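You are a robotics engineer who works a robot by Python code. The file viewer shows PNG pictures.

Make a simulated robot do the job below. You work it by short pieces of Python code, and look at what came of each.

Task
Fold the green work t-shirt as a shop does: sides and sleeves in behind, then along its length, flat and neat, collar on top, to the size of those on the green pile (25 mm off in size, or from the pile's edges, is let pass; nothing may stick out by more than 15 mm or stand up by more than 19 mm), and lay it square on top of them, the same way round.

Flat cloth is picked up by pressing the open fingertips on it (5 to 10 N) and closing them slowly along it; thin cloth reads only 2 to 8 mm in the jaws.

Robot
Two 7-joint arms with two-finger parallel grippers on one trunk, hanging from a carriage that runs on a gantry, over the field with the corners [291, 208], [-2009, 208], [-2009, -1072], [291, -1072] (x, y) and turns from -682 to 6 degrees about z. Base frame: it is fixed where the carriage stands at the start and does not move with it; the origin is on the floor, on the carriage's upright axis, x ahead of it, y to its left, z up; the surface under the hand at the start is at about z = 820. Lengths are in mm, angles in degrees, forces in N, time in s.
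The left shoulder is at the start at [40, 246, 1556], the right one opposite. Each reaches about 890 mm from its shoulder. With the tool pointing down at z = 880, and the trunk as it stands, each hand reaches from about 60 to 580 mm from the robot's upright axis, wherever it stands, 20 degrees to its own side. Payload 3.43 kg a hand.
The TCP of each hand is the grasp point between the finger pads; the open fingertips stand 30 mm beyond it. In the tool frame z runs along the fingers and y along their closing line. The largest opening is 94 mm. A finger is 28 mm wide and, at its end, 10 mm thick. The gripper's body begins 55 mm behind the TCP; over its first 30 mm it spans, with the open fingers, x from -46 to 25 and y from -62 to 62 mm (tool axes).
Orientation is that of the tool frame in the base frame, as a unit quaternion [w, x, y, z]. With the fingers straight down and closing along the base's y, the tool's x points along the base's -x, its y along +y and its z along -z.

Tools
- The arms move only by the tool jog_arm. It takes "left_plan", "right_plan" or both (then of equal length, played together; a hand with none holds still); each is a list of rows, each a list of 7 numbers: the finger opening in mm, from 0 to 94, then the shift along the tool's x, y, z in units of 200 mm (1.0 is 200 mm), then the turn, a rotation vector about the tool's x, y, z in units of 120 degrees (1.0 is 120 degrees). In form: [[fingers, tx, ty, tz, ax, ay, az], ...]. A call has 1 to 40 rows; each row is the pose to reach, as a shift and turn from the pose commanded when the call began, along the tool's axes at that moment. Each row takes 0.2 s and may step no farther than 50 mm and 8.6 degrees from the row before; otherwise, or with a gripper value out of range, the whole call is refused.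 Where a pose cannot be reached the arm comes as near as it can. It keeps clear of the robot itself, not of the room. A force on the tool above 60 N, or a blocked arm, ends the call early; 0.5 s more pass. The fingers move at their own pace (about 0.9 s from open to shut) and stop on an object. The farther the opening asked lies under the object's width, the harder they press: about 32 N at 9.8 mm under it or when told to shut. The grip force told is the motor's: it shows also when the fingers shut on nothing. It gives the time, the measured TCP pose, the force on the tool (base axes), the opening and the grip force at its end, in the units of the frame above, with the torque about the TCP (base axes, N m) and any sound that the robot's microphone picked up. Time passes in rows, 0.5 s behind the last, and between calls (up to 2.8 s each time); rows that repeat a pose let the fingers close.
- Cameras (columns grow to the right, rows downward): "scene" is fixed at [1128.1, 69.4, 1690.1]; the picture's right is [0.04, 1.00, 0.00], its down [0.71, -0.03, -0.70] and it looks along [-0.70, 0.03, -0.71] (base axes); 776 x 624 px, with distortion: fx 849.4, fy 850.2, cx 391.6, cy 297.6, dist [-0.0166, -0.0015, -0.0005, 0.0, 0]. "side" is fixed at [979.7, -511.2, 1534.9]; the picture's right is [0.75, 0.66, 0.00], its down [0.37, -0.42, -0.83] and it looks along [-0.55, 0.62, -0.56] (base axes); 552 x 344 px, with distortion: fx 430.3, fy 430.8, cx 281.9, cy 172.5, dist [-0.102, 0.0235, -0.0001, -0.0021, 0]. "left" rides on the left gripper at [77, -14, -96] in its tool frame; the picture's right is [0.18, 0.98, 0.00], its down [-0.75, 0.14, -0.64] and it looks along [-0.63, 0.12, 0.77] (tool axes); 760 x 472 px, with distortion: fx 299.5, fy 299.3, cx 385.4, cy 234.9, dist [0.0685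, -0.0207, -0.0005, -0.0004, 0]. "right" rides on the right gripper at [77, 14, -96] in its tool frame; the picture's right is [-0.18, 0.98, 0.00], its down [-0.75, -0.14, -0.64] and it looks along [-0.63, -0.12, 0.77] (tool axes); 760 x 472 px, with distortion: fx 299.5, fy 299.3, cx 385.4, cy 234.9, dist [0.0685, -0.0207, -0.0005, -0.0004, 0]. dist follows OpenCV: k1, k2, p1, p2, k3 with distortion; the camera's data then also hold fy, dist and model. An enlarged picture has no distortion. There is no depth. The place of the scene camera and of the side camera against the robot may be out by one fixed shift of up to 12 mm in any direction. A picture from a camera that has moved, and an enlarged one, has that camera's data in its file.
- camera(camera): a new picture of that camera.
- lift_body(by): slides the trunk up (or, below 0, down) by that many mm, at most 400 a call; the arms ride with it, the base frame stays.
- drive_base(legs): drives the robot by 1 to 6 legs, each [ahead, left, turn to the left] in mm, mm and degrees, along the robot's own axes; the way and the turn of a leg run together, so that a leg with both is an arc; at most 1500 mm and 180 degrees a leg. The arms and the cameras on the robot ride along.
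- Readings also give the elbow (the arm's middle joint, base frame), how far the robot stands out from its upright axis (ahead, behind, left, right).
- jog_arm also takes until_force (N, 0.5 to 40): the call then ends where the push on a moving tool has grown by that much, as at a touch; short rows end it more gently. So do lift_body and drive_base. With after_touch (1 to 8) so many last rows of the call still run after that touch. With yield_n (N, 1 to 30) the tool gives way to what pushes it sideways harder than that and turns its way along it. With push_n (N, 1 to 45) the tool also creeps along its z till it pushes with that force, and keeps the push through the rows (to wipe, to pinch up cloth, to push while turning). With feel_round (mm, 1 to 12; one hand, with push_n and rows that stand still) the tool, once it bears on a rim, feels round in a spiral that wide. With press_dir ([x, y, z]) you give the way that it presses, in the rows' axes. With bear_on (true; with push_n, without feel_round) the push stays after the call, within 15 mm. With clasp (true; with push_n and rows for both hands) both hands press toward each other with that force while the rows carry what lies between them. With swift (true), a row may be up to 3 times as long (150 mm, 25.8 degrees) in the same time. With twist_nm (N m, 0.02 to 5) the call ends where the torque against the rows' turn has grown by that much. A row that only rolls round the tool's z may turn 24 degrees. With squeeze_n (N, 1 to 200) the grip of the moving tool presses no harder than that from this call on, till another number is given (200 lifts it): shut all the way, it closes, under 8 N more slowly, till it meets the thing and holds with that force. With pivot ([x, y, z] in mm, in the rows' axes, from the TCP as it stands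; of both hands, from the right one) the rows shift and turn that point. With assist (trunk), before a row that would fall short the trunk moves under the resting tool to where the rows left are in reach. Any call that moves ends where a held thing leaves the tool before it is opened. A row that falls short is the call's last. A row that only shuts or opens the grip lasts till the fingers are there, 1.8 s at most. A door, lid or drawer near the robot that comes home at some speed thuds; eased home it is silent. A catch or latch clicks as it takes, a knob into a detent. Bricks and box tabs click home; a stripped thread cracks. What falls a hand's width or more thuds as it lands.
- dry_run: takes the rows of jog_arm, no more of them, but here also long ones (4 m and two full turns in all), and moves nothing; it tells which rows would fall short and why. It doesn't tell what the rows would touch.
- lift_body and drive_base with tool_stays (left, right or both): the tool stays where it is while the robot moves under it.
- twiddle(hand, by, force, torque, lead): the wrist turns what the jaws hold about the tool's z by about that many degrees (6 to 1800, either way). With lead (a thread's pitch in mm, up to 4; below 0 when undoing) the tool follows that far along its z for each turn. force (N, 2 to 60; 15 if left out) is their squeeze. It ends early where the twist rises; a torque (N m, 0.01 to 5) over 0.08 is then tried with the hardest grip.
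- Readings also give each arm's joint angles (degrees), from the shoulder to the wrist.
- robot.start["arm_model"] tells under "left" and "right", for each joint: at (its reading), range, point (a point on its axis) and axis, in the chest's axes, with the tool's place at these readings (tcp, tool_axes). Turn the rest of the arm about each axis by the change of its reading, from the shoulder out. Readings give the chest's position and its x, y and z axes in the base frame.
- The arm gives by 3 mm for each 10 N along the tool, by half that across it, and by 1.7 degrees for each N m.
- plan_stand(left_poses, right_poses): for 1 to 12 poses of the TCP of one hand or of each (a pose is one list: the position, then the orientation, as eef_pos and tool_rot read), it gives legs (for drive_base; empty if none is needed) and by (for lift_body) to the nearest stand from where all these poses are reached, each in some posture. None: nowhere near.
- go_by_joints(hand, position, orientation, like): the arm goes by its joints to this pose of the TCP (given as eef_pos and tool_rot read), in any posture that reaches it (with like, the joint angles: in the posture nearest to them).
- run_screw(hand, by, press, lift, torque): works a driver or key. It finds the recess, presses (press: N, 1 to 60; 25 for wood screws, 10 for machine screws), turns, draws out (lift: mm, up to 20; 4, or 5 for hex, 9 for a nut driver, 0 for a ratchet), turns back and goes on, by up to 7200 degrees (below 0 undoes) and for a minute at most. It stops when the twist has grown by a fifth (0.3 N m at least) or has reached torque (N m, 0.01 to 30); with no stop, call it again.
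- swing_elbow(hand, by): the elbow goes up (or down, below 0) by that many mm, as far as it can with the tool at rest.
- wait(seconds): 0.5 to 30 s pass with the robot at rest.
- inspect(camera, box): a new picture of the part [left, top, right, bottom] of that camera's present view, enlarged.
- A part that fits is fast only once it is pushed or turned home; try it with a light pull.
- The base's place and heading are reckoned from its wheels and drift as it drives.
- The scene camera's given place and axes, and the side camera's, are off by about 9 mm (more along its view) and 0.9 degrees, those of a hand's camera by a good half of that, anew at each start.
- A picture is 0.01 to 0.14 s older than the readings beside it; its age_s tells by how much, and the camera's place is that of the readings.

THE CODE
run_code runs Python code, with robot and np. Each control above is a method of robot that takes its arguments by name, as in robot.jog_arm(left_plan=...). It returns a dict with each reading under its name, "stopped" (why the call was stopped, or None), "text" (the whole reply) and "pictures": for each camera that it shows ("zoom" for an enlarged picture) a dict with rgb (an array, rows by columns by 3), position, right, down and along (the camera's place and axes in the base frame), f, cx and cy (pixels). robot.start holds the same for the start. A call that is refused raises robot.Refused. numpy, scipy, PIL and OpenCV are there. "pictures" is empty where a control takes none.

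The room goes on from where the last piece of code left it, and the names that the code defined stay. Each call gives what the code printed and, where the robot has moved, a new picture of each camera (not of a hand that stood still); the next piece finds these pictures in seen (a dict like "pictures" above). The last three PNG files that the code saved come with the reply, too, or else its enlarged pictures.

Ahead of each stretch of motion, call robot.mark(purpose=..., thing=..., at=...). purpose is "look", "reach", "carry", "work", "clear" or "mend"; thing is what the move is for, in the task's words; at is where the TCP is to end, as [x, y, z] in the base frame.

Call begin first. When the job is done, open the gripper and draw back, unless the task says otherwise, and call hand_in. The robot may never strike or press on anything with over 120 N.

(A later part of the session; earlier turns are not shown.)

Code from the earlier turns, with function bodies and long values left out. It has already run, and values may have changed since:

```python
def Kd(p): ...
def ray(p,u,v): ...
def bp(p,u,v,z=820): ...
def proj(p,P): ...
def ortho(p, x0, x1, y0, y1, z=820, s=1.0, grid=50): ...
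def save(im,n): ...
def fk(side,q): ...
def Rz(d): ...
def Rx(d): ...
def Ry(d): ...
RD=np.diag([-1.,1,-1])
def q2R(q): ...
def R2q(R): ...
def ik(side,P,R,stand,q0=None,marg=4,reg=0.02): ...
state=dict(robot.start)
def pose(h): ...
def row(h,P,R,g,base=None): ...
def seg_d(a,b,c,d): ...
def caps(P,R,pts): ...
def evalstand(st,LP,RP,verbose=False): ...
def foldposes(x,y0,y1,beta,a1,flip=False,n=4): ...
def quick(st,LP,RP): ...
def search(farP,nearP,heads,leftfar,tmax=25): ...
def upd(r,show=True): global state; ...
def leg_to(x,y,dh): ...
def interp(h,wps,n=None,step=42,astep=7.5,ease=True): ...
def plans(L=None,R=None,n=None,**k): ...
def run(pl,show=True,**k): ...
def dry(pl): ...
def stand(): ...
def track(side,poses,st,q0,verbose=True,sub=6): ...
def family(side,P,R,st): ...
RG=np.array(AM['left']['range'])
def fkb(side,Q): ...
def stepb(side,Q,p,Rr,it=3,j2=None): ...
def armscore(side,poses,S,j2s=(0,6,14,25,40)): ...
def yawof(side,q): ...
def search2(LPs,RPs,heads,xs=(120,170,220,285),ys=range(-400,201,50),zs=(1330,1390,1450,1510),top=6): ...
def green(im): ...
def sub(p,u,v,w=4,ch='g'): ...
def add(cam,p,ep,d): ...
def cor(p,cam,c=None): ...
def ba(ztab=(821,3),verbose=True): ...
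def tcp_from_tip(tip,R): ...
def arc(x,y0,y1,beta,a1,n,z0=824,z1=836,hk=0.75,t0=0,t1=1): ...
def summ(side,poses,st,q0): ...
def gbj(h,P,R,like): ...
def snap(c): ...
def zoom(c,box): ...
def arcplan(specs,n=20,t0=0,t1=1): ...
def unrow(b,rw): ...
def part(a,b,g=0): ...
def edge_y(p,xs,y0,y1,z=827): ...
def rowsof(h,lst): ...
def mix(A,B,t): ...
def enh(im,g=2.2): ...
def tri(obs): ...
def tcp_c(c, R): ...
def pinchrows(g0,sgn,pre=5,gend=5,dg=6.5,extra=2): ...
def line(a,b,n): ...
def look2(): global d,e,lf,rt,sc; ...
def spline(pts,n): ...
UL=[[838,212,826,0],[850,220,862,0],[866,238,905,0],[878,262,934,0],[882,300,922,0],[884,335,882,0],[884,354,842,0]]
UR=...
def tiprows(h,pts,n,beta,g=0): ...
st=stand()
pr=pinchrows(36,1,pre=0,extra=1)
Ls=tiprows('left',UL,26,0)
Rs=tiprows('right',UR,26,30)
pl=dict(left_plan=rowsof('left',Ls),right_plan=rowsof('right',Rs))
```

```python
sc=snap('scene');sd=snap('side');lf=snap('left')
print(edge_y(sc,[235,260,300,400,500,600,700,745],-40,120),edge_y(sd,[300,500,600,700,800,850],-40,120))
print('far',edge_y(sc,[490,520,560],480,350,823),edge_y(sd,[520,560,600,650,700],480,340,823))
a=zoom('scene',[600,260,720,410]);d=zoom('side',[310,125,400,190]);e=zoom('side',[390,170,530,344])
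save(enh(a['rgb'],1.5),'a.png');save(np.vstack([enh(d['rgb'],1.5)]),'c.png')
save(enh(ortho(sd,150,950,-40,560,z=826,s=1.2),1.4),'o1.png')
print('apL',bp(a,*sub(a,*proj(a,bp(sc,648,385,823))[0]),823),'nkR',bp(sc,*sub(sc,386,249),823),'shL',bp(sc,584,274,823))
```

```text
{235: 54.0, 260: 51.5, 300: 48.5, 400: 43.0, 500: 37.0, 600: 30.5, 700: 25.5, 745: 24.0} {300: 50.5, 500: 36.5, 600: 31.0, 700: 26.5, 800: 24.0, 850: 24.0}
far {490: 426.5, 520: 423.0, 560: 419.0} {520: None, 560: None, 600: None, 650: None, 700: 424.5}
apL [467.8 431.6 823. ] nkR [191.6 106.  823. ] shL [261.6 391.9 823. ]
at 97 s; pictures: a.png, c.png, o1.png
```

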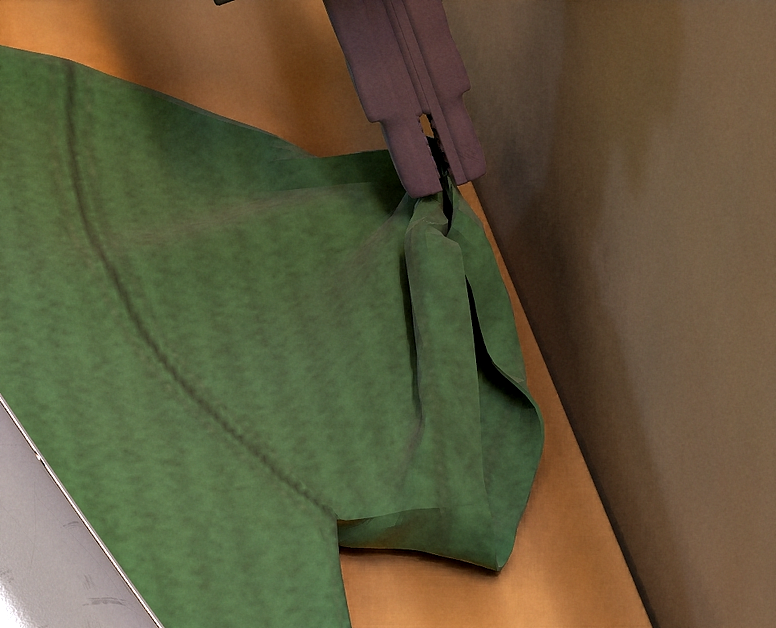

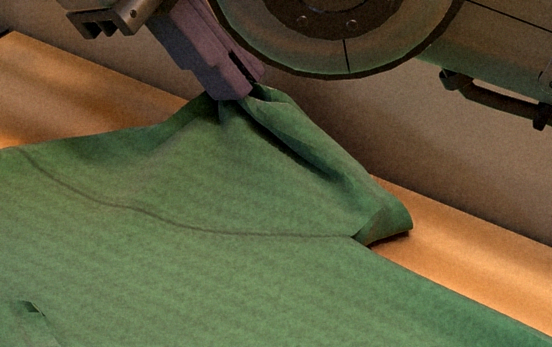

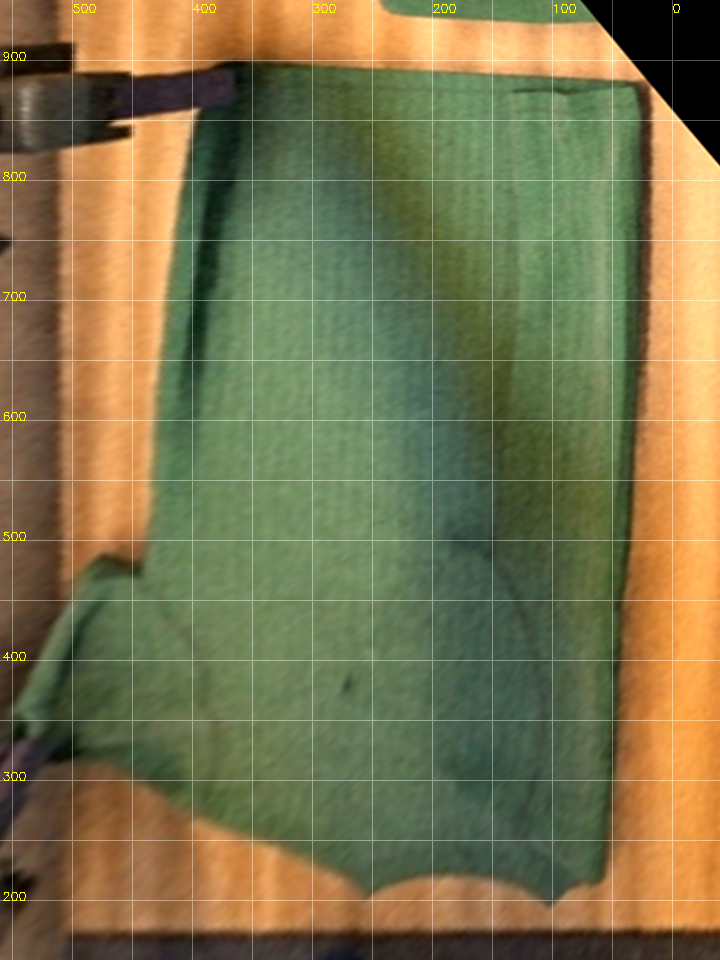

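```python
FL=[[884,354,842,0],[884,356,868,3],[883,335,886,8],[880,300,892,14],[877,263,882,20],[875,235,861,26],[874,222,840,30]]
FR=[[355,488,858,25],[352,462,905,22],[348,405,945,18],[343,332,962,18],[338,255,945,20],[335,196,900,24],[333,170,848,28]]
Ls=tiprows('left',FL,24,0);Rs=tiprows('right',FR,24,30)
pl=dict(left_plan=rowsof('left',Ls),right_plan=rowsof('right',Rs))
if dry(pl):
    robot.mark(purpose='work',thing='green t-shirt: fold the second side in',at=[float(v) for v in Ls[-1][0]])
    r=run(pl)
    sc=snap('scene');lf=snap('left');d=zoom('side',[205,135,375,245]);e=zoom('side',[350,190,520,344])
    print(edge_y(sc,[235,300,400,500,600,700,745],-40,120),edge_y(sc,[500,600,700,745],400,240),edge_y(lf,[800,820,850,870,885],400,240),edge_y(d,[250,300,350,400,450,500],400,240,829))
    save(np.vstack([enh(d['rgb'],1.6),enh(e['rgb'],1.6)]),'c.png');save(enh(ortho(d,170,560,20,380,z=831,s=2),1.6),'o1.png')
```

```text
dry: every row is in reach
t 102.3 stopped None base [280.4, 195.3, -89.6] chest [281.6, 194.6, 1491.9]
left [873.5, 207.5, 865.7] [0.002, 0.001, 0.966, 0.259] F [0.9, -1.4, -2.0] open 3.1 grip 32.2 q [-11.3, 6.6, 52.0, 69.0, 67.2, -78.1, -28.7]
right [329.0, 155.4, 876.4] [0.249, 0.063, 0.939, 0.231] F [0.0, 1.4, 0.0] open 2.9 grip 27.7 q [14.9, 24.3, -89.6, 93.4, -40.5, -24.9, 44.5]
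["left joints allow a turn about the tool's z of: [330.0, -280.0]", "right joints allow a turn about the tool's z of: [190.0, -250.0]"]
{235: 54.0, 300: 48.0, 400: 43.0, 500: 36.5, 600: 31.0, 700: None, 745: 26.0} {500: 309.0, 600: 305.5, 700: 303.0, 745: 302.0} {800: 305.0, 820: 304.0, 850: 302.0, 870: 301.0, 885: 301.0} {250: 335.0, 300: 340.0, 350: 331.5, 400: 324.5, 450: 317.5, 500: 310.5}
at 102 s; pictures: scene, right, left, side, c.png, o1.png
```

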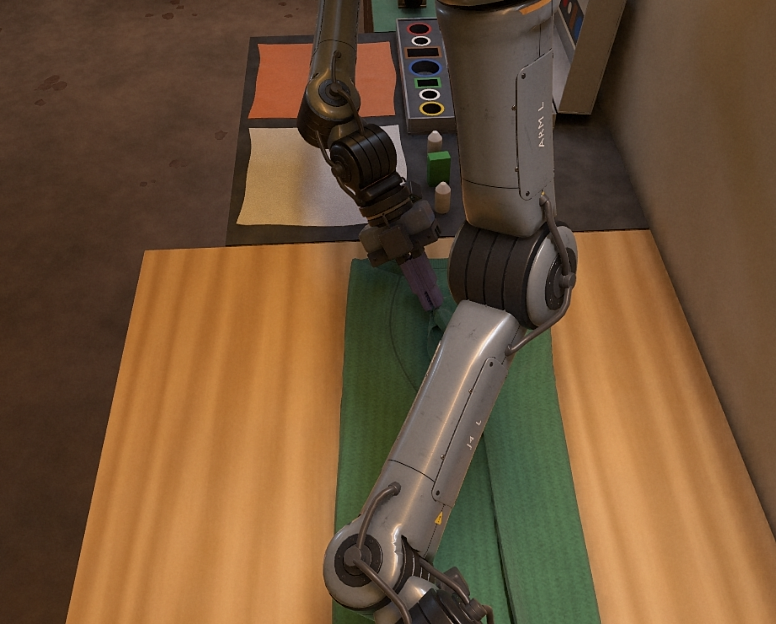

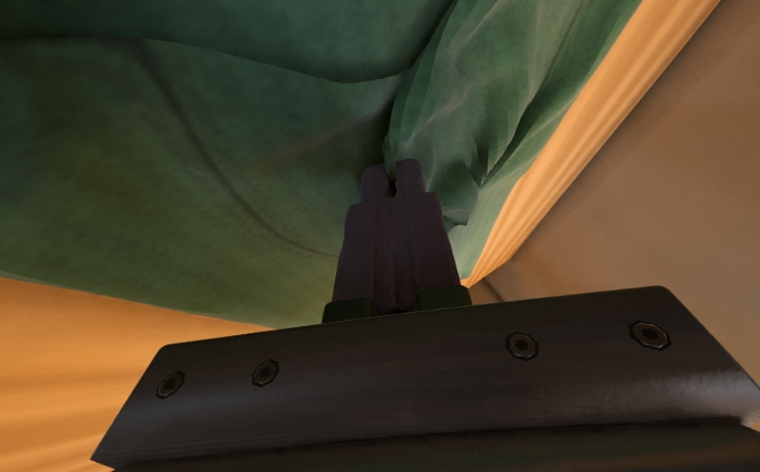

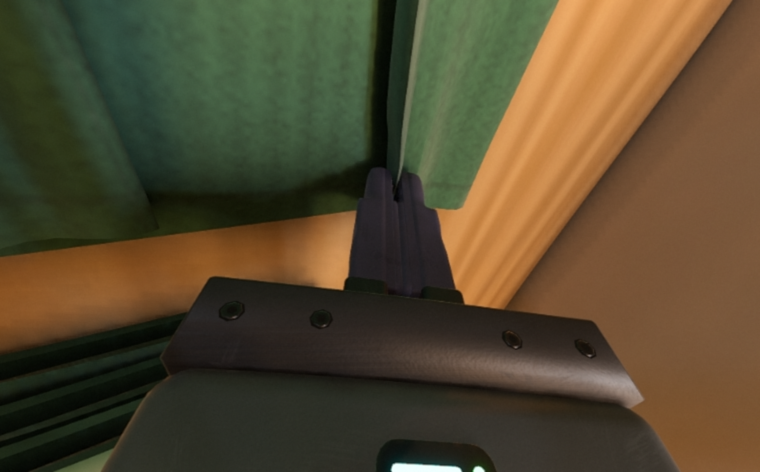

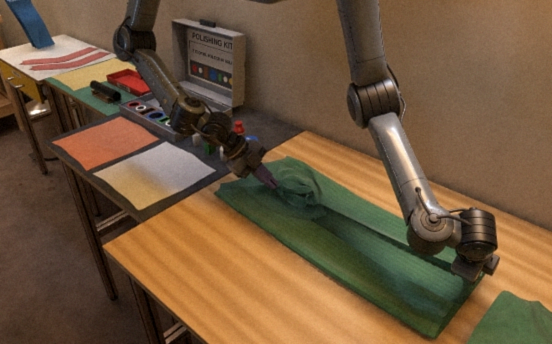

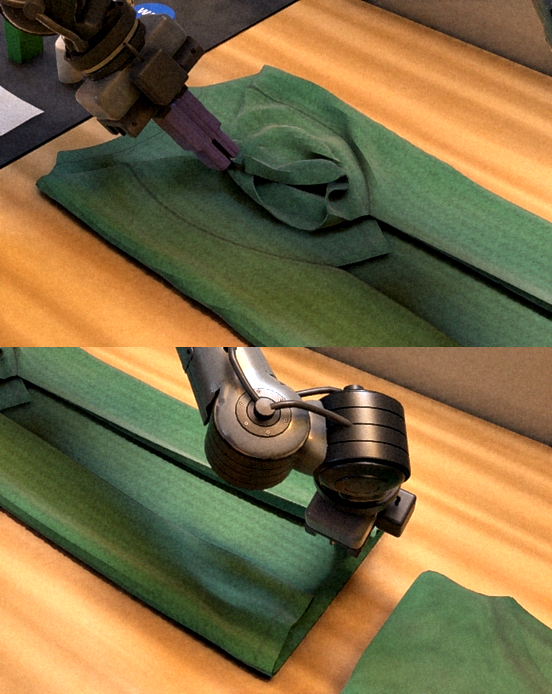

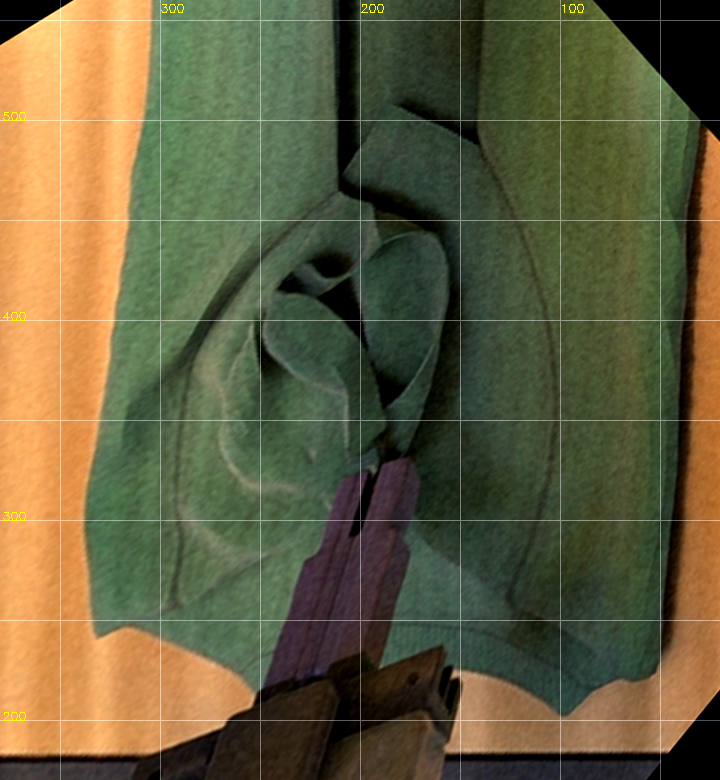

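```python
pL,RLq=pose('left')
Ls=[(pL,RLq,16),(pL,RLq,16),(pL,RLq,16),(pL+[0,-8,-2],RLq,16),(pL+[0,-22,-4],mix(RLq,RD,.2),16),(pL+[0,-36,-3],mix(RLq,RD,.4),16),(pL+[0,-48,4],mix(RLq,RD,.6),16),(pL+[-3,-54,25],mix(RLq,RD,.8),25),(pL+[-10,-50,60],RD,36)]
pl=dict(left_plan=rowsof('left',Ls))
st=stand();RB=Ry(25)@RD
for q in family('left',[480,195,935],RB,st):print(q,ik('left',[480,195,935],RB,st,q)[2][3])
if dry(pl):
    robot.mark(purpose='clear',thing='green t-shirt hem corner',at=[float(v) for v in Ls[-1][0]])
    r=run(pl)
    d=zoom('side',[255,155,340,220]);save(enh(d['rgb'],1.7),'c.png');save(enh(zoom('side',[400,225,500,344])['rgb'],1.6),'b.png')
```

```text
dry: every row is in reach
t 105.2 stopped None base [280.4, 195.3, -89.6] chest [281.6, 194.6, 1491.9]
left [863.4, 157.8, 925.6] [0.001, 0.001, 1.0, 0.003] F [2.5, -0.3, -3.5] open 36.2 grip 0.1 q [-0.6, -6.3, 80.5, 95.5, 46.0, -88.9, -37.0]
right [329.0, 155.2, 876.3] [0.249, 0.064, 0.938, 0.234] F [0.0, 0.9, -1.4] open 2.9 grip 26.9 q [14.9, 24.2, -89.4, 93.2, -40.9, -24.5, 44.7]
["left joints allow a turn about the tool's z of: [240.0, -240.0]"]
at 105 s; pictures: scene, left, side, c.png, b.png
```

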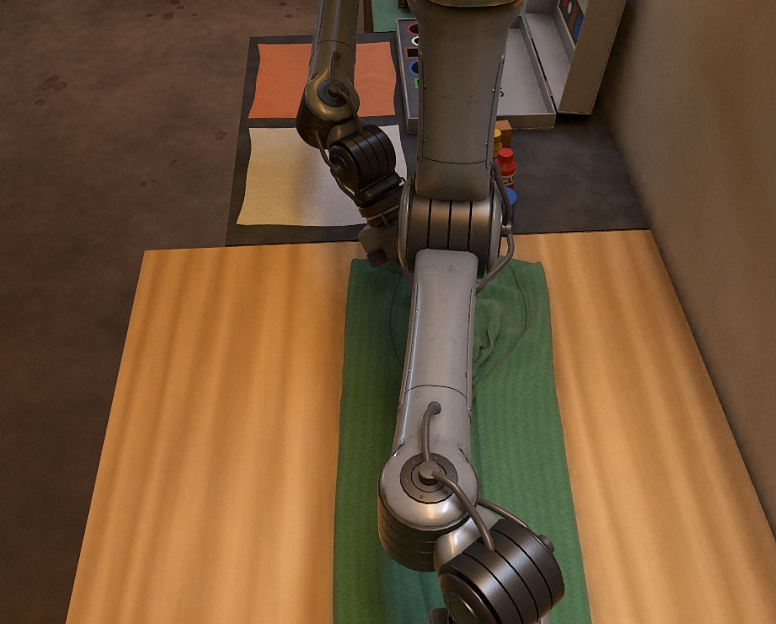

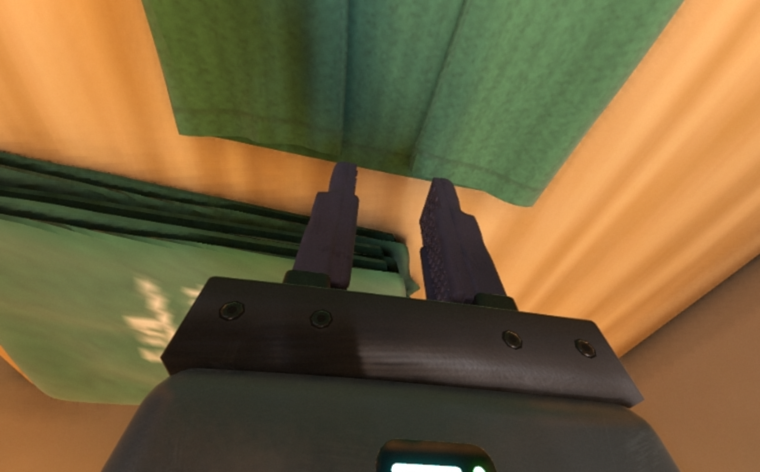

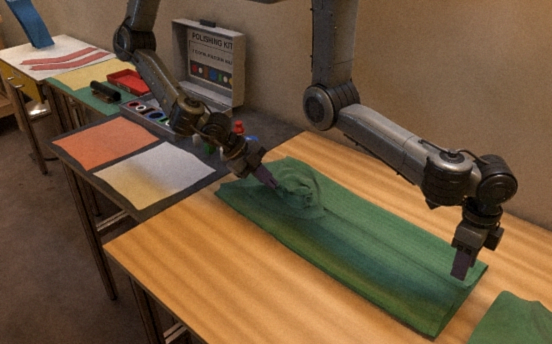

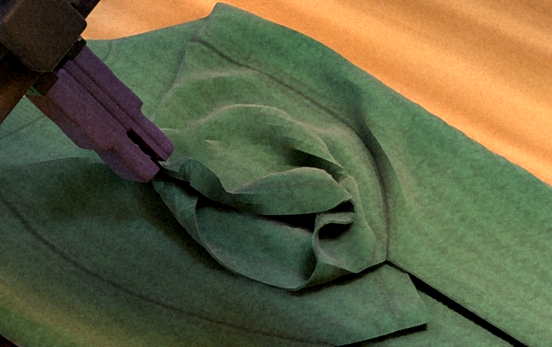

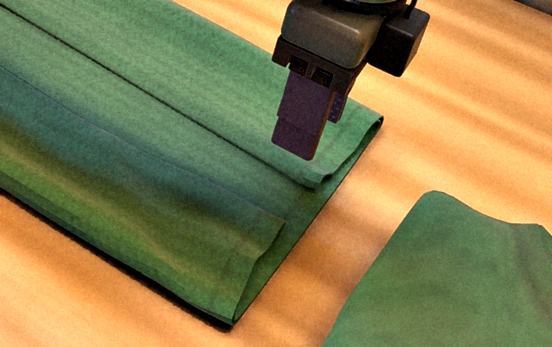

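```python
rng=np.random.default_rng(0)
def sols(side,P,R,st,n=300,j2min=-3,top=4):
    x,y,h,z=st;B=Rz(h);p=B.T@(np.array(P,float)-[x,y,z]);Rr=B.T@R
    Q=rng.uniform(RG[:,0]*0.8,RG[:,1]*0.8,(n,7));Q[:,3]=rng.uniform(40,120,n);Q[:,0]=rng.uniform(-50,70,n);Q[:,1]=rng.uniform(0,70,n)
    Q,e,pts=stepb(side,Q,np.tile(p,(n,1)),np.tile(Rr,(n,1,1)),40)
    m=np.minimum(np.minimum(Q-RG[:,0],RG[:,1]-Q).min(1),(Q[:,1]+7)*1.5)
    ok=np.where((e<0.5)&(Q[:,1]>j2min))[0];ok=ok[np.argsort(-m[ok])];out=[]
    for i in ok:
        if all(np.abs(Q[i]-o[0]).max()>35 for o in out):out.append((Q[i],round(m[i],1),pts[i,3]@B.T+[x,y,z]))
        if len(out)>=top:break
    return out
st=stand()
for nm,R in dict(down=RD,downflip=Rz(180)@RD,yaw90=Rz(90)@RD,yawm90=Rz(-90)@RD,leanx=Ry(20)@RD,wristminusy=Rx(25)@RD,wristplusy=Rx(-25)@RD,wm90=Rx(30)@Rz(90)@RD).items():
    print(nm)
    for o in sols('left',tcp_c([440,215,840],R),R,st,top=3):print('  ',*o)
print(state['right_elbow'],ik('right',*pose('right'),st,state['right_joint angles'])[2][3:])
```

```text
down
   [-32.   40.6 -67.7 110.7  32.8 -58.6 133.4] 33.3 [ 725.5  294.  1251.5]
   [  25.3   38.  -130.   111.8    4.3  -67.2 -153.9] 17.0 [ 718.2   55.1 1228.6]
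   [148.5 139.2 111.6 110.6  32.7 -58.7 134. ] 7.8 [ 726.5  291.7 1251. ]
downflip
   [-31.5  40.8 -68.4 110.7  32.7 -58.7 -46.1] 33.3 [ 726.4  291.9 1251. ]
   [   0.5   45.5 -104.4  111.2   23.4  -64.7  -11.5] 32.8 [ 748.6  163.4 1233. ]
   [  24.1   38.7 -128.7  111.7    5.7  -67.1   23.6] 18.3 [ 721.4   61.4 1228.6]
yaw90
   [ -31.5   40.8  -68.4  110.7   32.7  -58.7 -136. ] 33.3 [ 726.5  291.8 1251. ]
   [   3.5   45.2 -107.7  111.3   21.8  -65.1  -97.8] 32.7 [ 747.6  151.2 1232.1]
   [  26.    37.5 -130.7  111.8    3.6  -67.2  -62.6] 16.3 [ 716.3   51.7 1228.5]
yawm90
   [-32.5  40.4 -67.2 110.6  32.8 -58.5  42.9] 33.4 [ 724.6  296.1 1251.9]
   [   2.2   45.4 -106.3  111.3   22.4  -64.9   80.6] 32.7 [ 748.1  156.4 1232.4]
   [  34.    30.7 -138.8  111.7   -7.3  -67.1  136.7] 8.2 [ 684.6    8.  1228.7]
leanx
   [-44.3  45.1 -44.6 111.6  -3.6 -35.  150.6] 21.4 [ 751.5  319.7 1294.1]
   [138.2 133.3 131.9 111.6  -2.2 -35.  152.4] 13.7 [ 757.6  308.6 1292.3]
   [-17.   54.5 -80.6 111.5   8.3 -35.4 166.5] 5.5 [ 785.6  218.  1278.2]
wristminusy
   [  31.    34.5 -114.3  104.8  -52.   -37.4 -116.8] 32.0 [ 697.2   16.3 1232. ]
   [-44.9  11.4 -15.2 106.2 -39.7 -82.1 147.3] 21.1 [ 585.7  371.1 1234.4]
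   [-47.4   5.8 -25.3 106.4  37.  -82.3  78.5] 18.6 [ 547.6  386.4 1242.1]
wristplusy
   [-40.9  32.8 -70.6  98.1  59.7 -24.2 117.4] 24.3 [ 685.6  346.5 1257.9]
   [ -15.3   34.2 -107.6   94.8   77.7  -40.1  130.2] 6.3 [ 693.5  244.8 1208.1]
   [-63.7  15.8 -34.  101.4  34.2 -10.7  99.1] 2.3 [ 601.4  441.8 1322. ]
wm90
   [  32.8   33.  -115.8  103.8  -54.2  -31.2  -24.4] 29.8 [ 690.3    6.6 1233. ]
   [-42.7   6.1 -30.4 103.1  59.5 -88.4 151.1] 19.7 [ 546.9  366.1 1224.7]
   [ -47.8    5.2  -12.6  106.7  -22.9  -88.1 -143.9] 18.2 [ 550.1  386.5 1242.4]
[-74.0, 69.0, 1181.0] [[ -74.1   69.  1181. ]
 [ 179.2   34.2 1055.7]
 [ 234.6   77.9 1021.9]
 [ 261.9  100.3  979.8]]
at 105 s; pictures: none, as the robot has not moved
```

```python
RF=Rz(180)@RD
ql=ik('left',[490,205,945],RF,st,[-10,45,-90,118,25,-70,-25])[0];print(ql)
robot.mark(purpose='mend',thing='green t-shirt: reach the scrunched cuff',at=[490,205,945])
try:
    r=gbj('left',[490,205,945],RF,ql)
    b=zoom('left',[260,20,540,200]);d=zoom('side',[255,155,340,220]);a=zoom('scene',[410,270,550,410])
    save(enh(b['rgb'],1.6),'b.png');save(enh(a['rgb'],1.6),'a.png')
except robot.Refused as ex: print(ex)
```

```text
[-10.7  58.9 -95.  127.4  37.1 -64.5 -32. ]
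t 110.7 stopped None base [280.4, 195.3, -89.6] chest [281.7, 194.5, 1491.0]
left [490.2, 205.2, 945.1] [0.001, 1.0, -0.002, -0.001] F [-1.7, -0.6, 1.9] open 36.2 grip 0.0 q [-11.6, 58.9, -94.4, 127.6, 37.8, -64.3, -33.2]
right [329.0, 155.2, 876.3] [0.249, 0.064, 0.938, 0.234] F [0.6, 3.0, -0.6] open 2.9 grip 27.5 q [15.0, 24.3, -89.4, 93.4, -40.9, -24.6, 44.9]
at 111 s; pictures: scene, left, side, b.png, a.png
```

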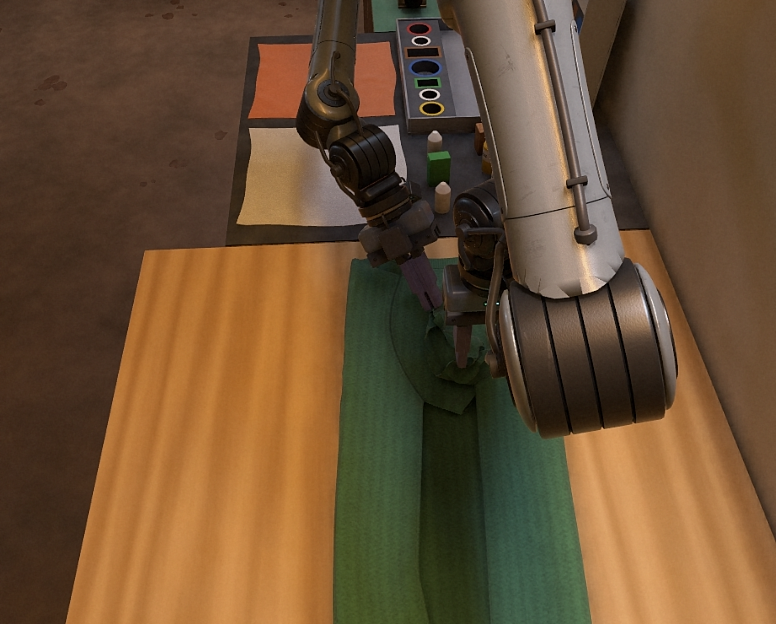

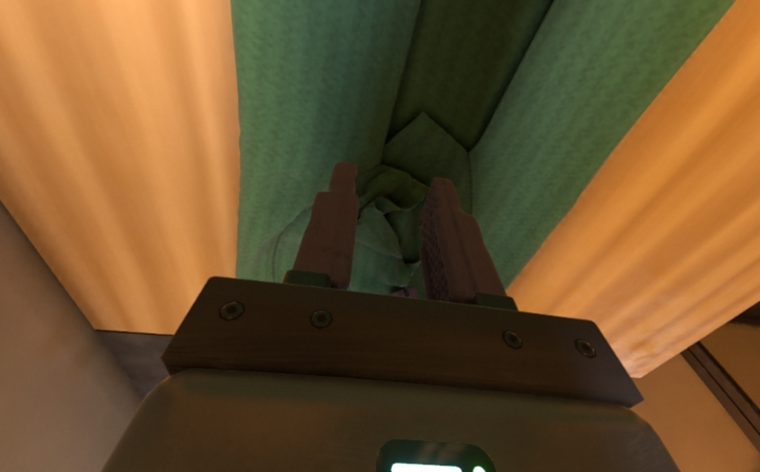

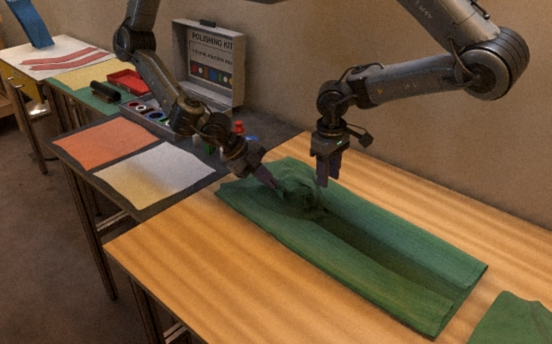

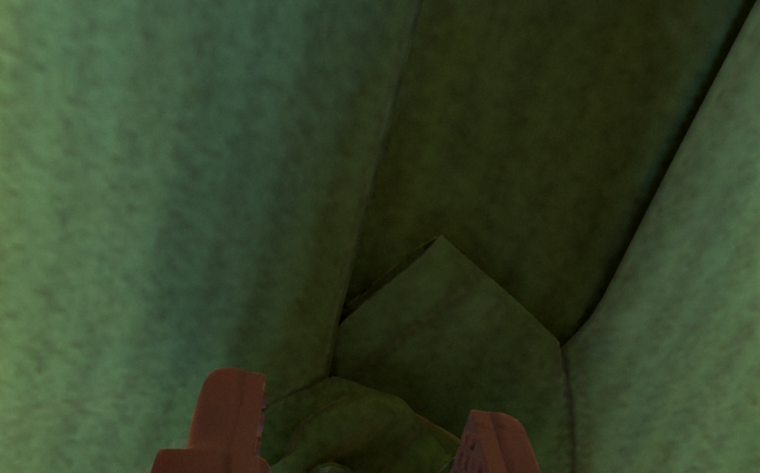

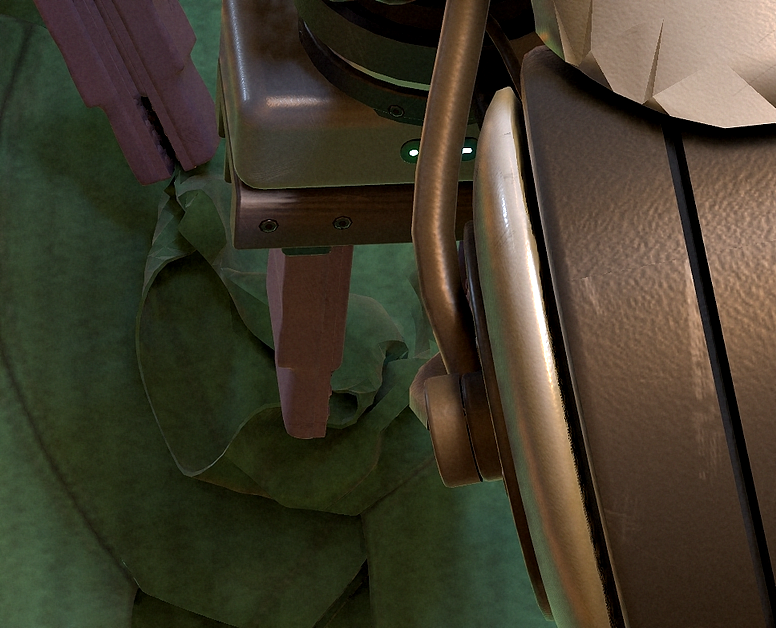

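```python
b=zoom('left',[300,145,470,295]);d=zoom('side',[265,165,335,220])
def gam(im,k=0.6): return (255*(enh(im,1.6)/255.)**k).astype(np.uint8)
save(gam(b['rgb']),'b.png');save(gam(d['rgb']),'c.png')
save(np.hstack([gam(ortho(b,320,500,130,300,z=850,s=3.5)),gam(ortho(a,320,500,130,300,z=850,s=3.5))]),'o1.png')
```

```text
at 111 s; pictures: b.png, c.png, o1.png
```

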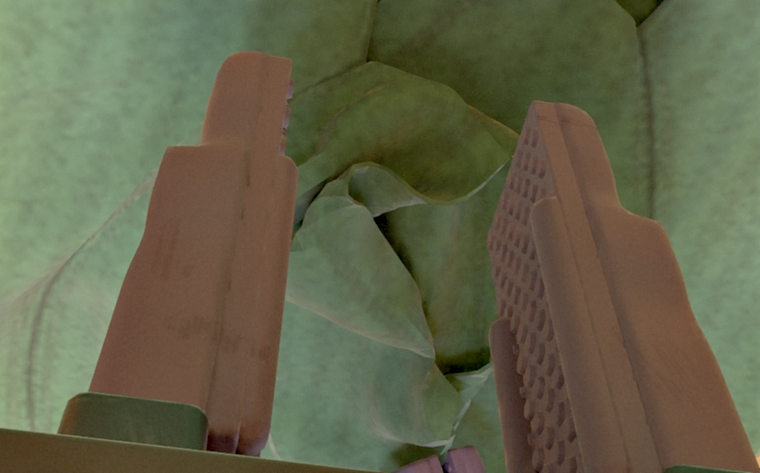

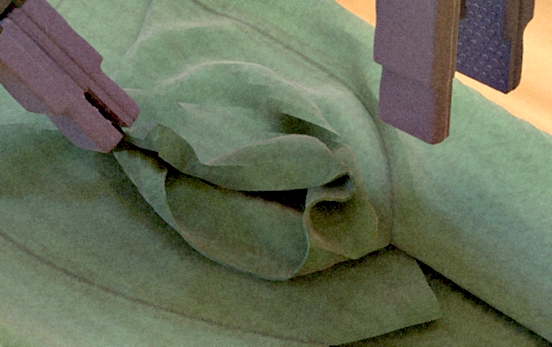

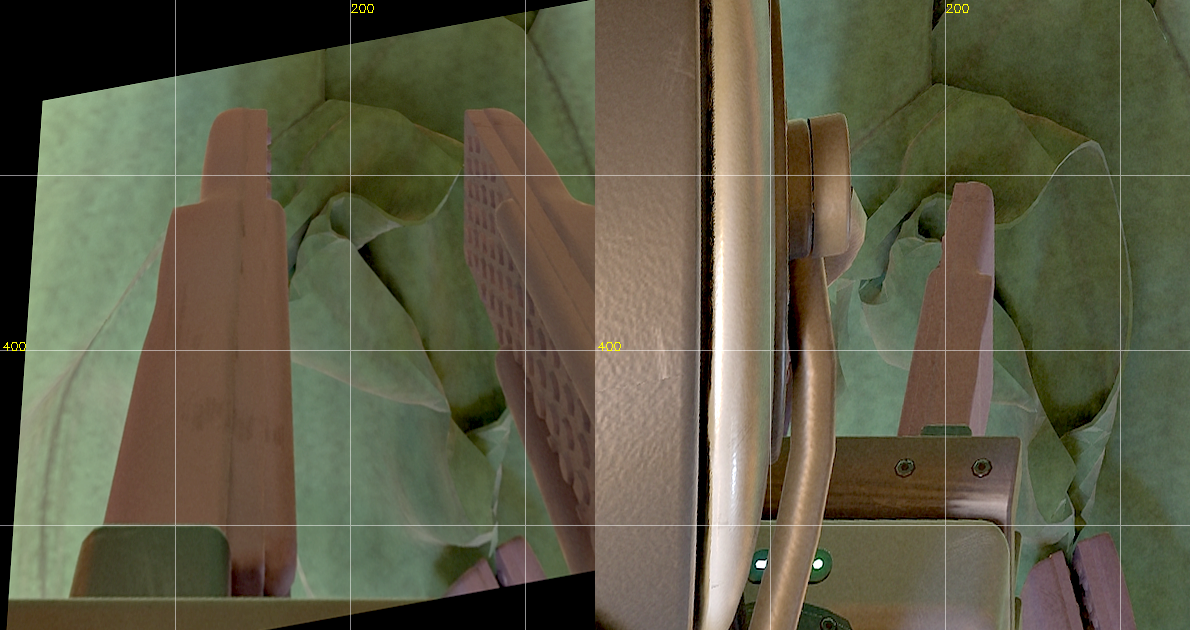

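```python
print(tri([(b,440,203),(d,305,215)]),tri([(b,355,165),(d,350,195)]),tri([(b,372,62),(d,390,246)]))
RY=Rz(-90)@RD
pl=plans(L=[(tcp_c([448,182,885],RY),RY,44),(tcp_c([443,181,834],RY),RY,44)],n=16)
if dry(pl):
    robot.mark(purpose='mend',thing='green t-shirt: grip the cuff corner',at=[443,181,864])
    r=run(pl)
    save(gam(zoom('left',[300,100,490,230])['rgb']),'b.png');save(gam(zoom('side',[265,165,335,220])['rgb']),'c.png')
```

```text
(array([436.1, 181.8, 847.6]), [array([ 0.4, -5.2]), array([-2.1, -2.4])]) (array([442.1, 204.9, 847.1]), [array([ 0.1, -1.7]), array([-0.7, -0.7])]) (array([463.6, 204.5, 832. ]), [array([-0.2, -4.3]), array([-2. , -1.6])])
dry: every row is in reach
t 114.7 stopped None base [280.4, 195.3, -89.6] chest [281.7, 194.5, 1491.7]
left [443.6, 181.4, 863.8] [0.0, 0.705, 0.709, 0.001] F [-0.4, -1.3, 1.1] open 42.1 grip 0.0 q [-34.5, 38.2, -57.7, 110.7, 24.3, -60.1, 43.1]
right [329.1, 155.1, 876.3] [0.249, 0.064, 0.938, 0.234] F [-0.6, 2.0, -1.2] open 2.9 grip 27.7 q [14.9, 24.2, -89.4, 93.2, -40.9, -24.5, 44.8]
["left joints allow a turn about the tool's z of: [330.0, -150.0]"]
at 115 s; pictures: scene, left, side, b.png, c.png
```

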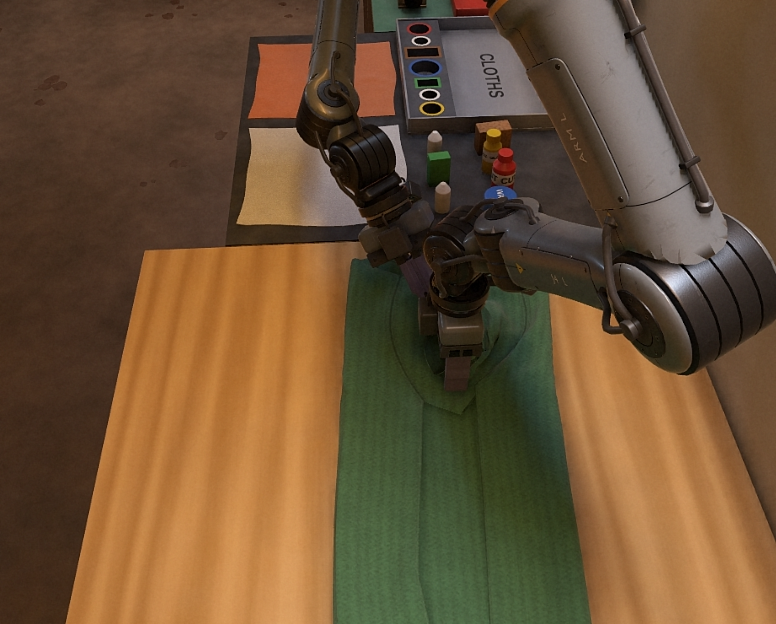

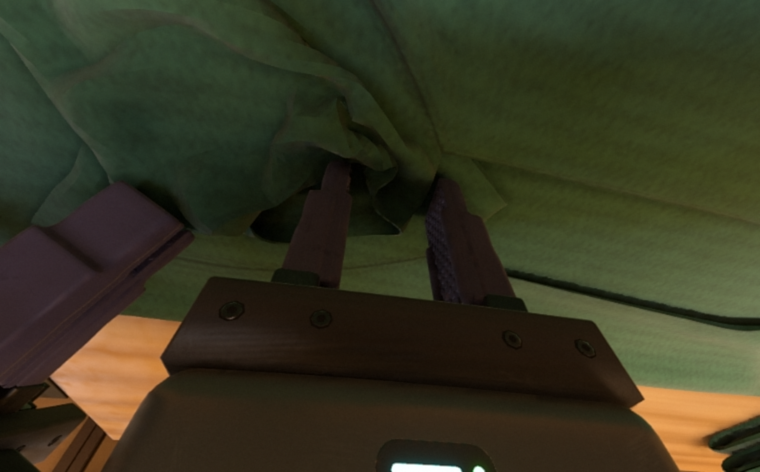

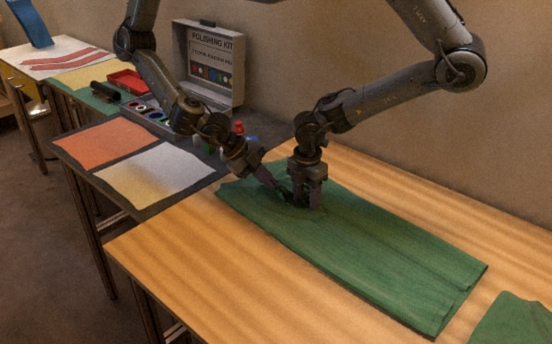

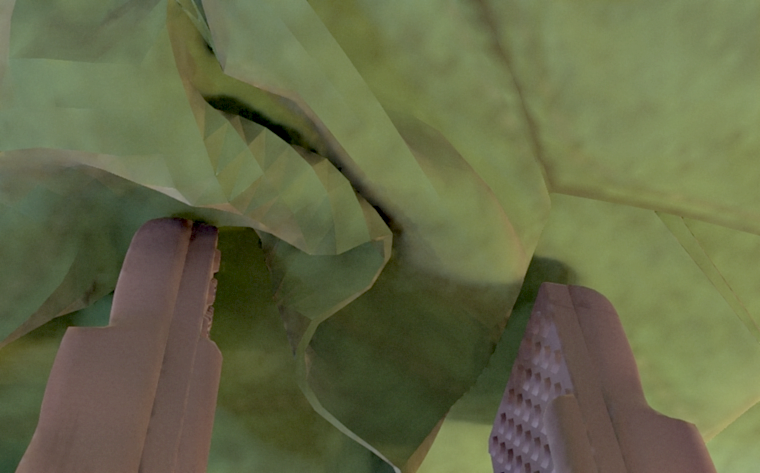

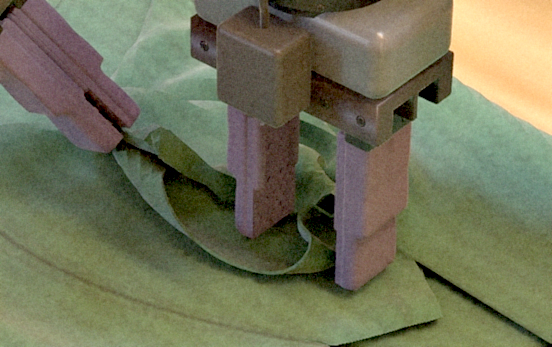

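```python
pL,RLq=pose('left');pR,RRq=pose('right')
Ls=[(pL+[3,0,0],RLq,34),(pL+[7,0,0],RLq,24),(pL+[11,0,0],RLq,14),(pL+[14,0,0],RLq,0),(pL+[15,0,0],RLq,0),(pL+[15,0,0],RLq,0),(pL+[15,0,0],RLq,0)]
robot.mark(purpose='mend',thing='green t-shirt: stretch the cuff',at=[490,165,874])
r=run(dict(left_plan=rowsof('left',Ls)))
if state['left_opening']>0.8:
    pl=plans(L=[([470,172,880],RLq,0),([484,160,876],RLq,0)],R=[(pR+[0,-5,4],RRq,0),(pR+[0,-12,0],RRq,0)],n=8)
    if dry(pl): r=run(pl)
save(gam(zoom('left',[100,0,500,250])['rgb']),'b.png');save(gam(zoom('side',[245,150,345,225])['rgb']),'c.png')
```

```text
t 116.3 stopped None base [280.4, 195.3, -89.6] chest [281.6, 194.5, 1491.7]
left [458.0, 181.0, 864.1] [-0.001, 0.705, 0.709, 0.001] F [-2.6, -1.5, -0.3] open 2.9 grip 32.3 q [-36.2, 39.9, -54.8, 111.5, 20.7, -59.0, 45.2]
right [328.9, 155.1, 876.2] [0.249, 0.064, 0.938, 0.234] F [-0.5, 1.8, -2.1] open 2.9 grip 27.5 q [14.9, 24.2, -89.4, 93.2, -40.9, -24.5, 44.8]
["left joints allow a turn about the tool's z of: [330.0, -150.0]"]
dry: every row is in reach
t 118.3 stopped None base [280.4, 195.3, -89.6] chest [281.7, 194.5, 1491.7]
left [483.9, 160.0, 876.2] [-0.002, 0.705, 0.709, -0.001] F [-3.9, 1.7, -1.1] open 2.9 grip 32.5 q [-39.1, 42.9, -46.3, 115.2, 10.1, -59.5, 50.7]
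right [330.7, 142.5, 876.4] [0.251, 0.065, 0.937, 0.234] F [4.0, 2.0, -0.5] open 3.1 grip 26.6 q [15.9, 23.8, -88.5, 92.4, -42.1, -23.5, 45.2]
["left joints allow a turn about the tool's z of: [320.0, -150.0]", "right joints allow a turn about the tool's z of: [180.0, -250.0]"]
at 119 s; pictures: scene, right, left, side, b.png, c.png
```

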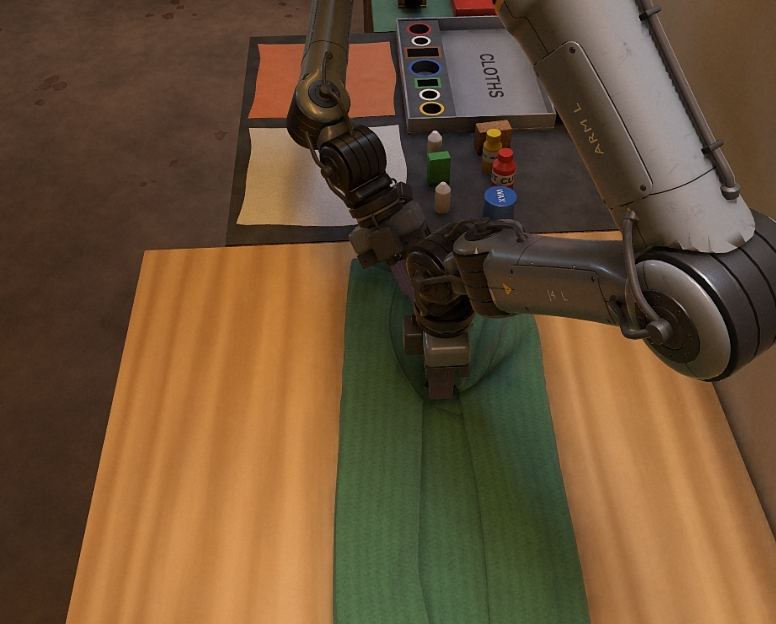

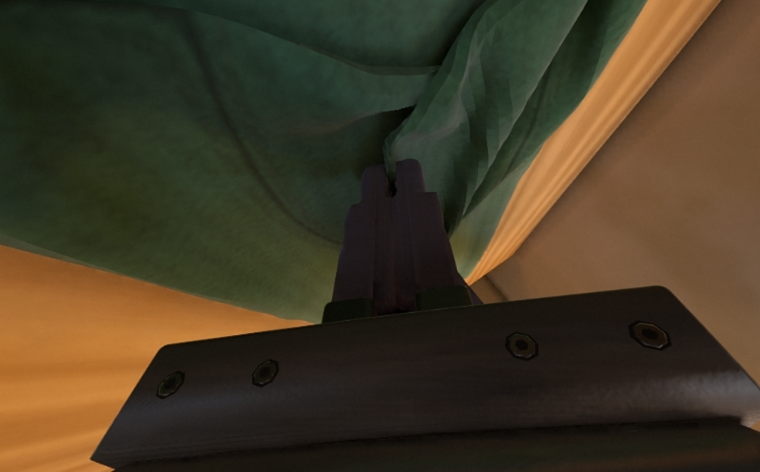

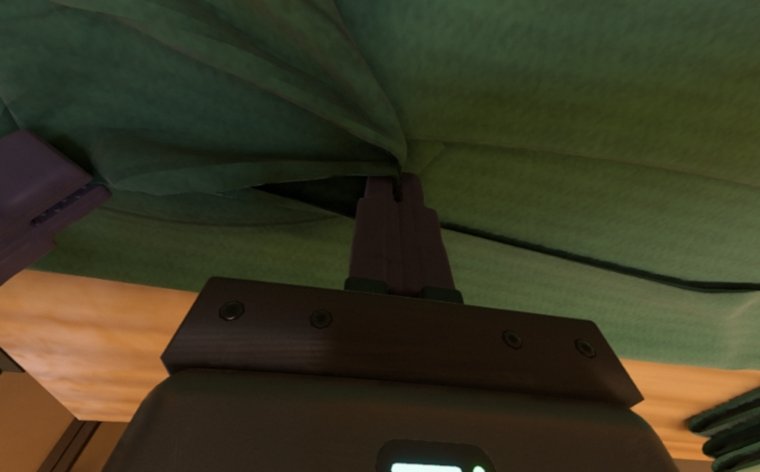

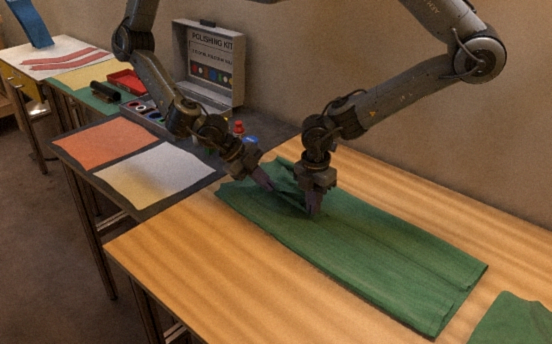

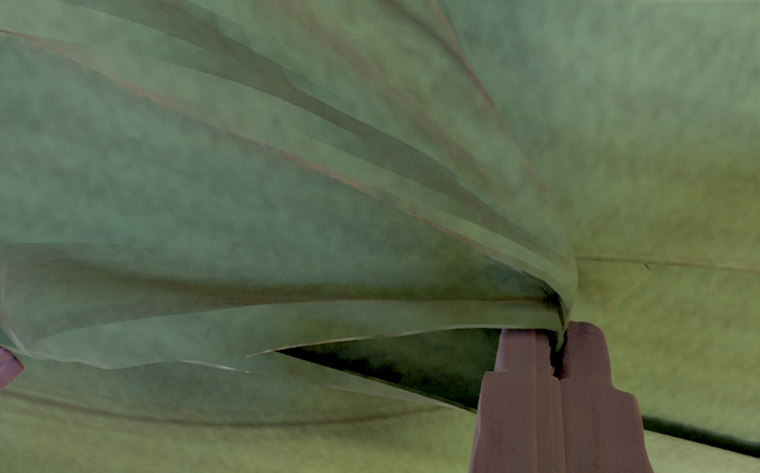

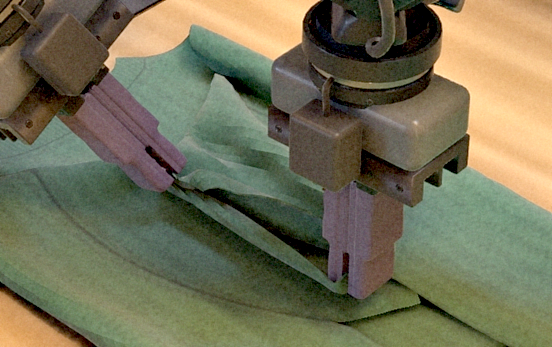

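```python
sc=snap('scene');sd=snap('side');d=zoom('side',[205,135,375,245]);rt=snap('right');lf=snap('left')
print(edge_y(sc,[235,300,400,500,600,700,745],-40,120),edge_y(sc,[470,500,550,600,700,745],400,240,829),edge_y(d,[240,260,280,300],400,240,832))
save(gam(ortho(d,170,560,20,380,z=833,s=2),0.8),'o1.png');save(gam(zoom('right',[330,0,680,240])['rgb']),'a.png')
```

```text
{235: 53.5, 300: 48.0, 400: 42.5, 500: 36.0, 600: 30.5, 700: 27.0, 745: 26.5} {470: 297.5, 500: 296.5, 550: 295.0, 600: 293.0, 700: 292.5, 745: 291.0} {240: 313.0, 260: 313.0, 280: 313.0, 300: 300.0}
at 119 s; pictures: o1.png, a.png
```

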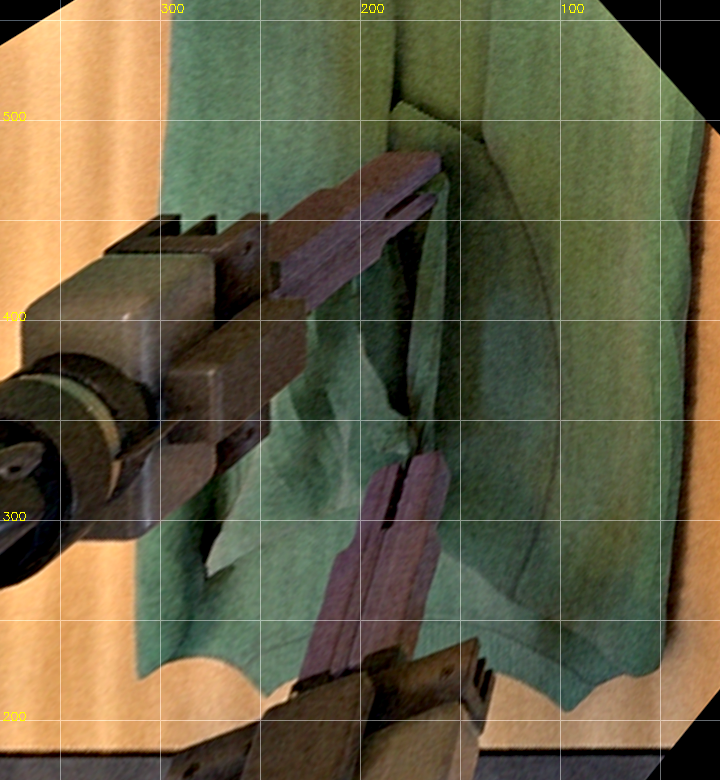

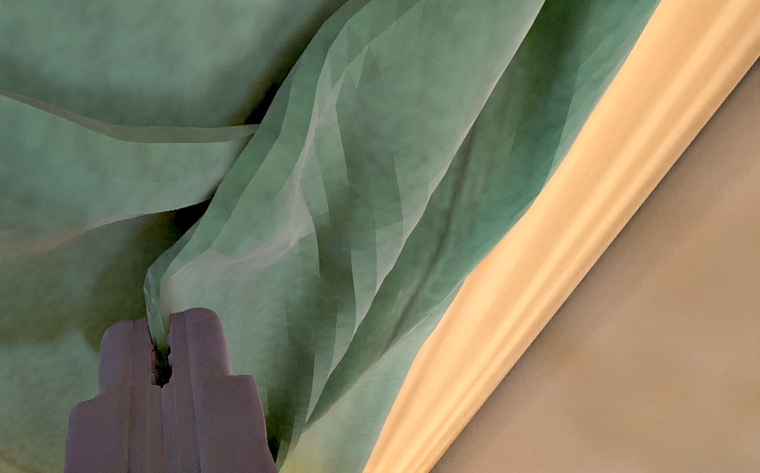

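```python
pL,RLq=pose('left');pR,RRq=pose('right')
pl=plans(L=[([480,190,892],RLq,0),([474,222,888],RLq,0),([472,214,872],RLq,0)],R=[(pR+[2,35,30],RRq,0),(pR+[4,60,28],RRq,0),(pR+[4,28,0],RRq,0)],n=14)
if dry(pl):
    robot.mark(purpose='mend',thing='green t-shirt: ease the second fold back out',at=[472,214,872])
    r=run(pl)
    sc=snap('scene');d=zoom('side',[205,135,375,245])
    print(edge_y(sc,[235,300,400,500,600,700,745],-40,120),edge_y(sc,[470,500,550,600,700,745],400,240,829),edge_y(d,[240,260,280,300],400,240,832))
    save(gam(zoom('left',[100,0,500,250])['rgb']),'b.png');save(gam(zoom('side',[245,150,345,225])['rgb']),'c.png');save(gam(zoom('right',[330,0,680,240])['rgb']),'a.png')
```

```text
dry: every row is in reach
t 121.8 stopped None base [280.4, 195.3, -89.6] chest [281.7, 194.6, 1490.9]
left [472.5, 213.7, 871.5] [-0.001, 0.705, 0.709, 0.001] F [-0.5, -0.9, 1.3] open 2.9 grip 32.7 q [-39.5, 43.1, -57.2, 112.8, 26.1, -55.6, 43.9]
right [333.7, 171.8, 876.6] [0.25, 0.063, 0.937, 0.234] F [0.5, 2.2, -1.5] open 3.1 grip 27.1 q [13.9, 23.9, -90.8, 93.8, -39.0, -25.8, 44.5]
["left joints allow a turn about the tool's z of: [310.0, -180.0]", "right joints allow a turn about the tool's z of: [190.0, -250.0]"]
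{235: 54.0, 300: 48.0, 400: 42.5, 500: 36.0, 600: 30.5, 700: 27.0, 745: 26.5} {470: 303.0, 500: 302.5, 550: 300.0, 600: 297.5, 700: 295.0, 745: 293.0} {240: 321.0, 260: 320.5, 280: 320.5, 300: 320.5}
at 122 s; pictures: scene, right, left, side, b.png, c.png, a.png
```

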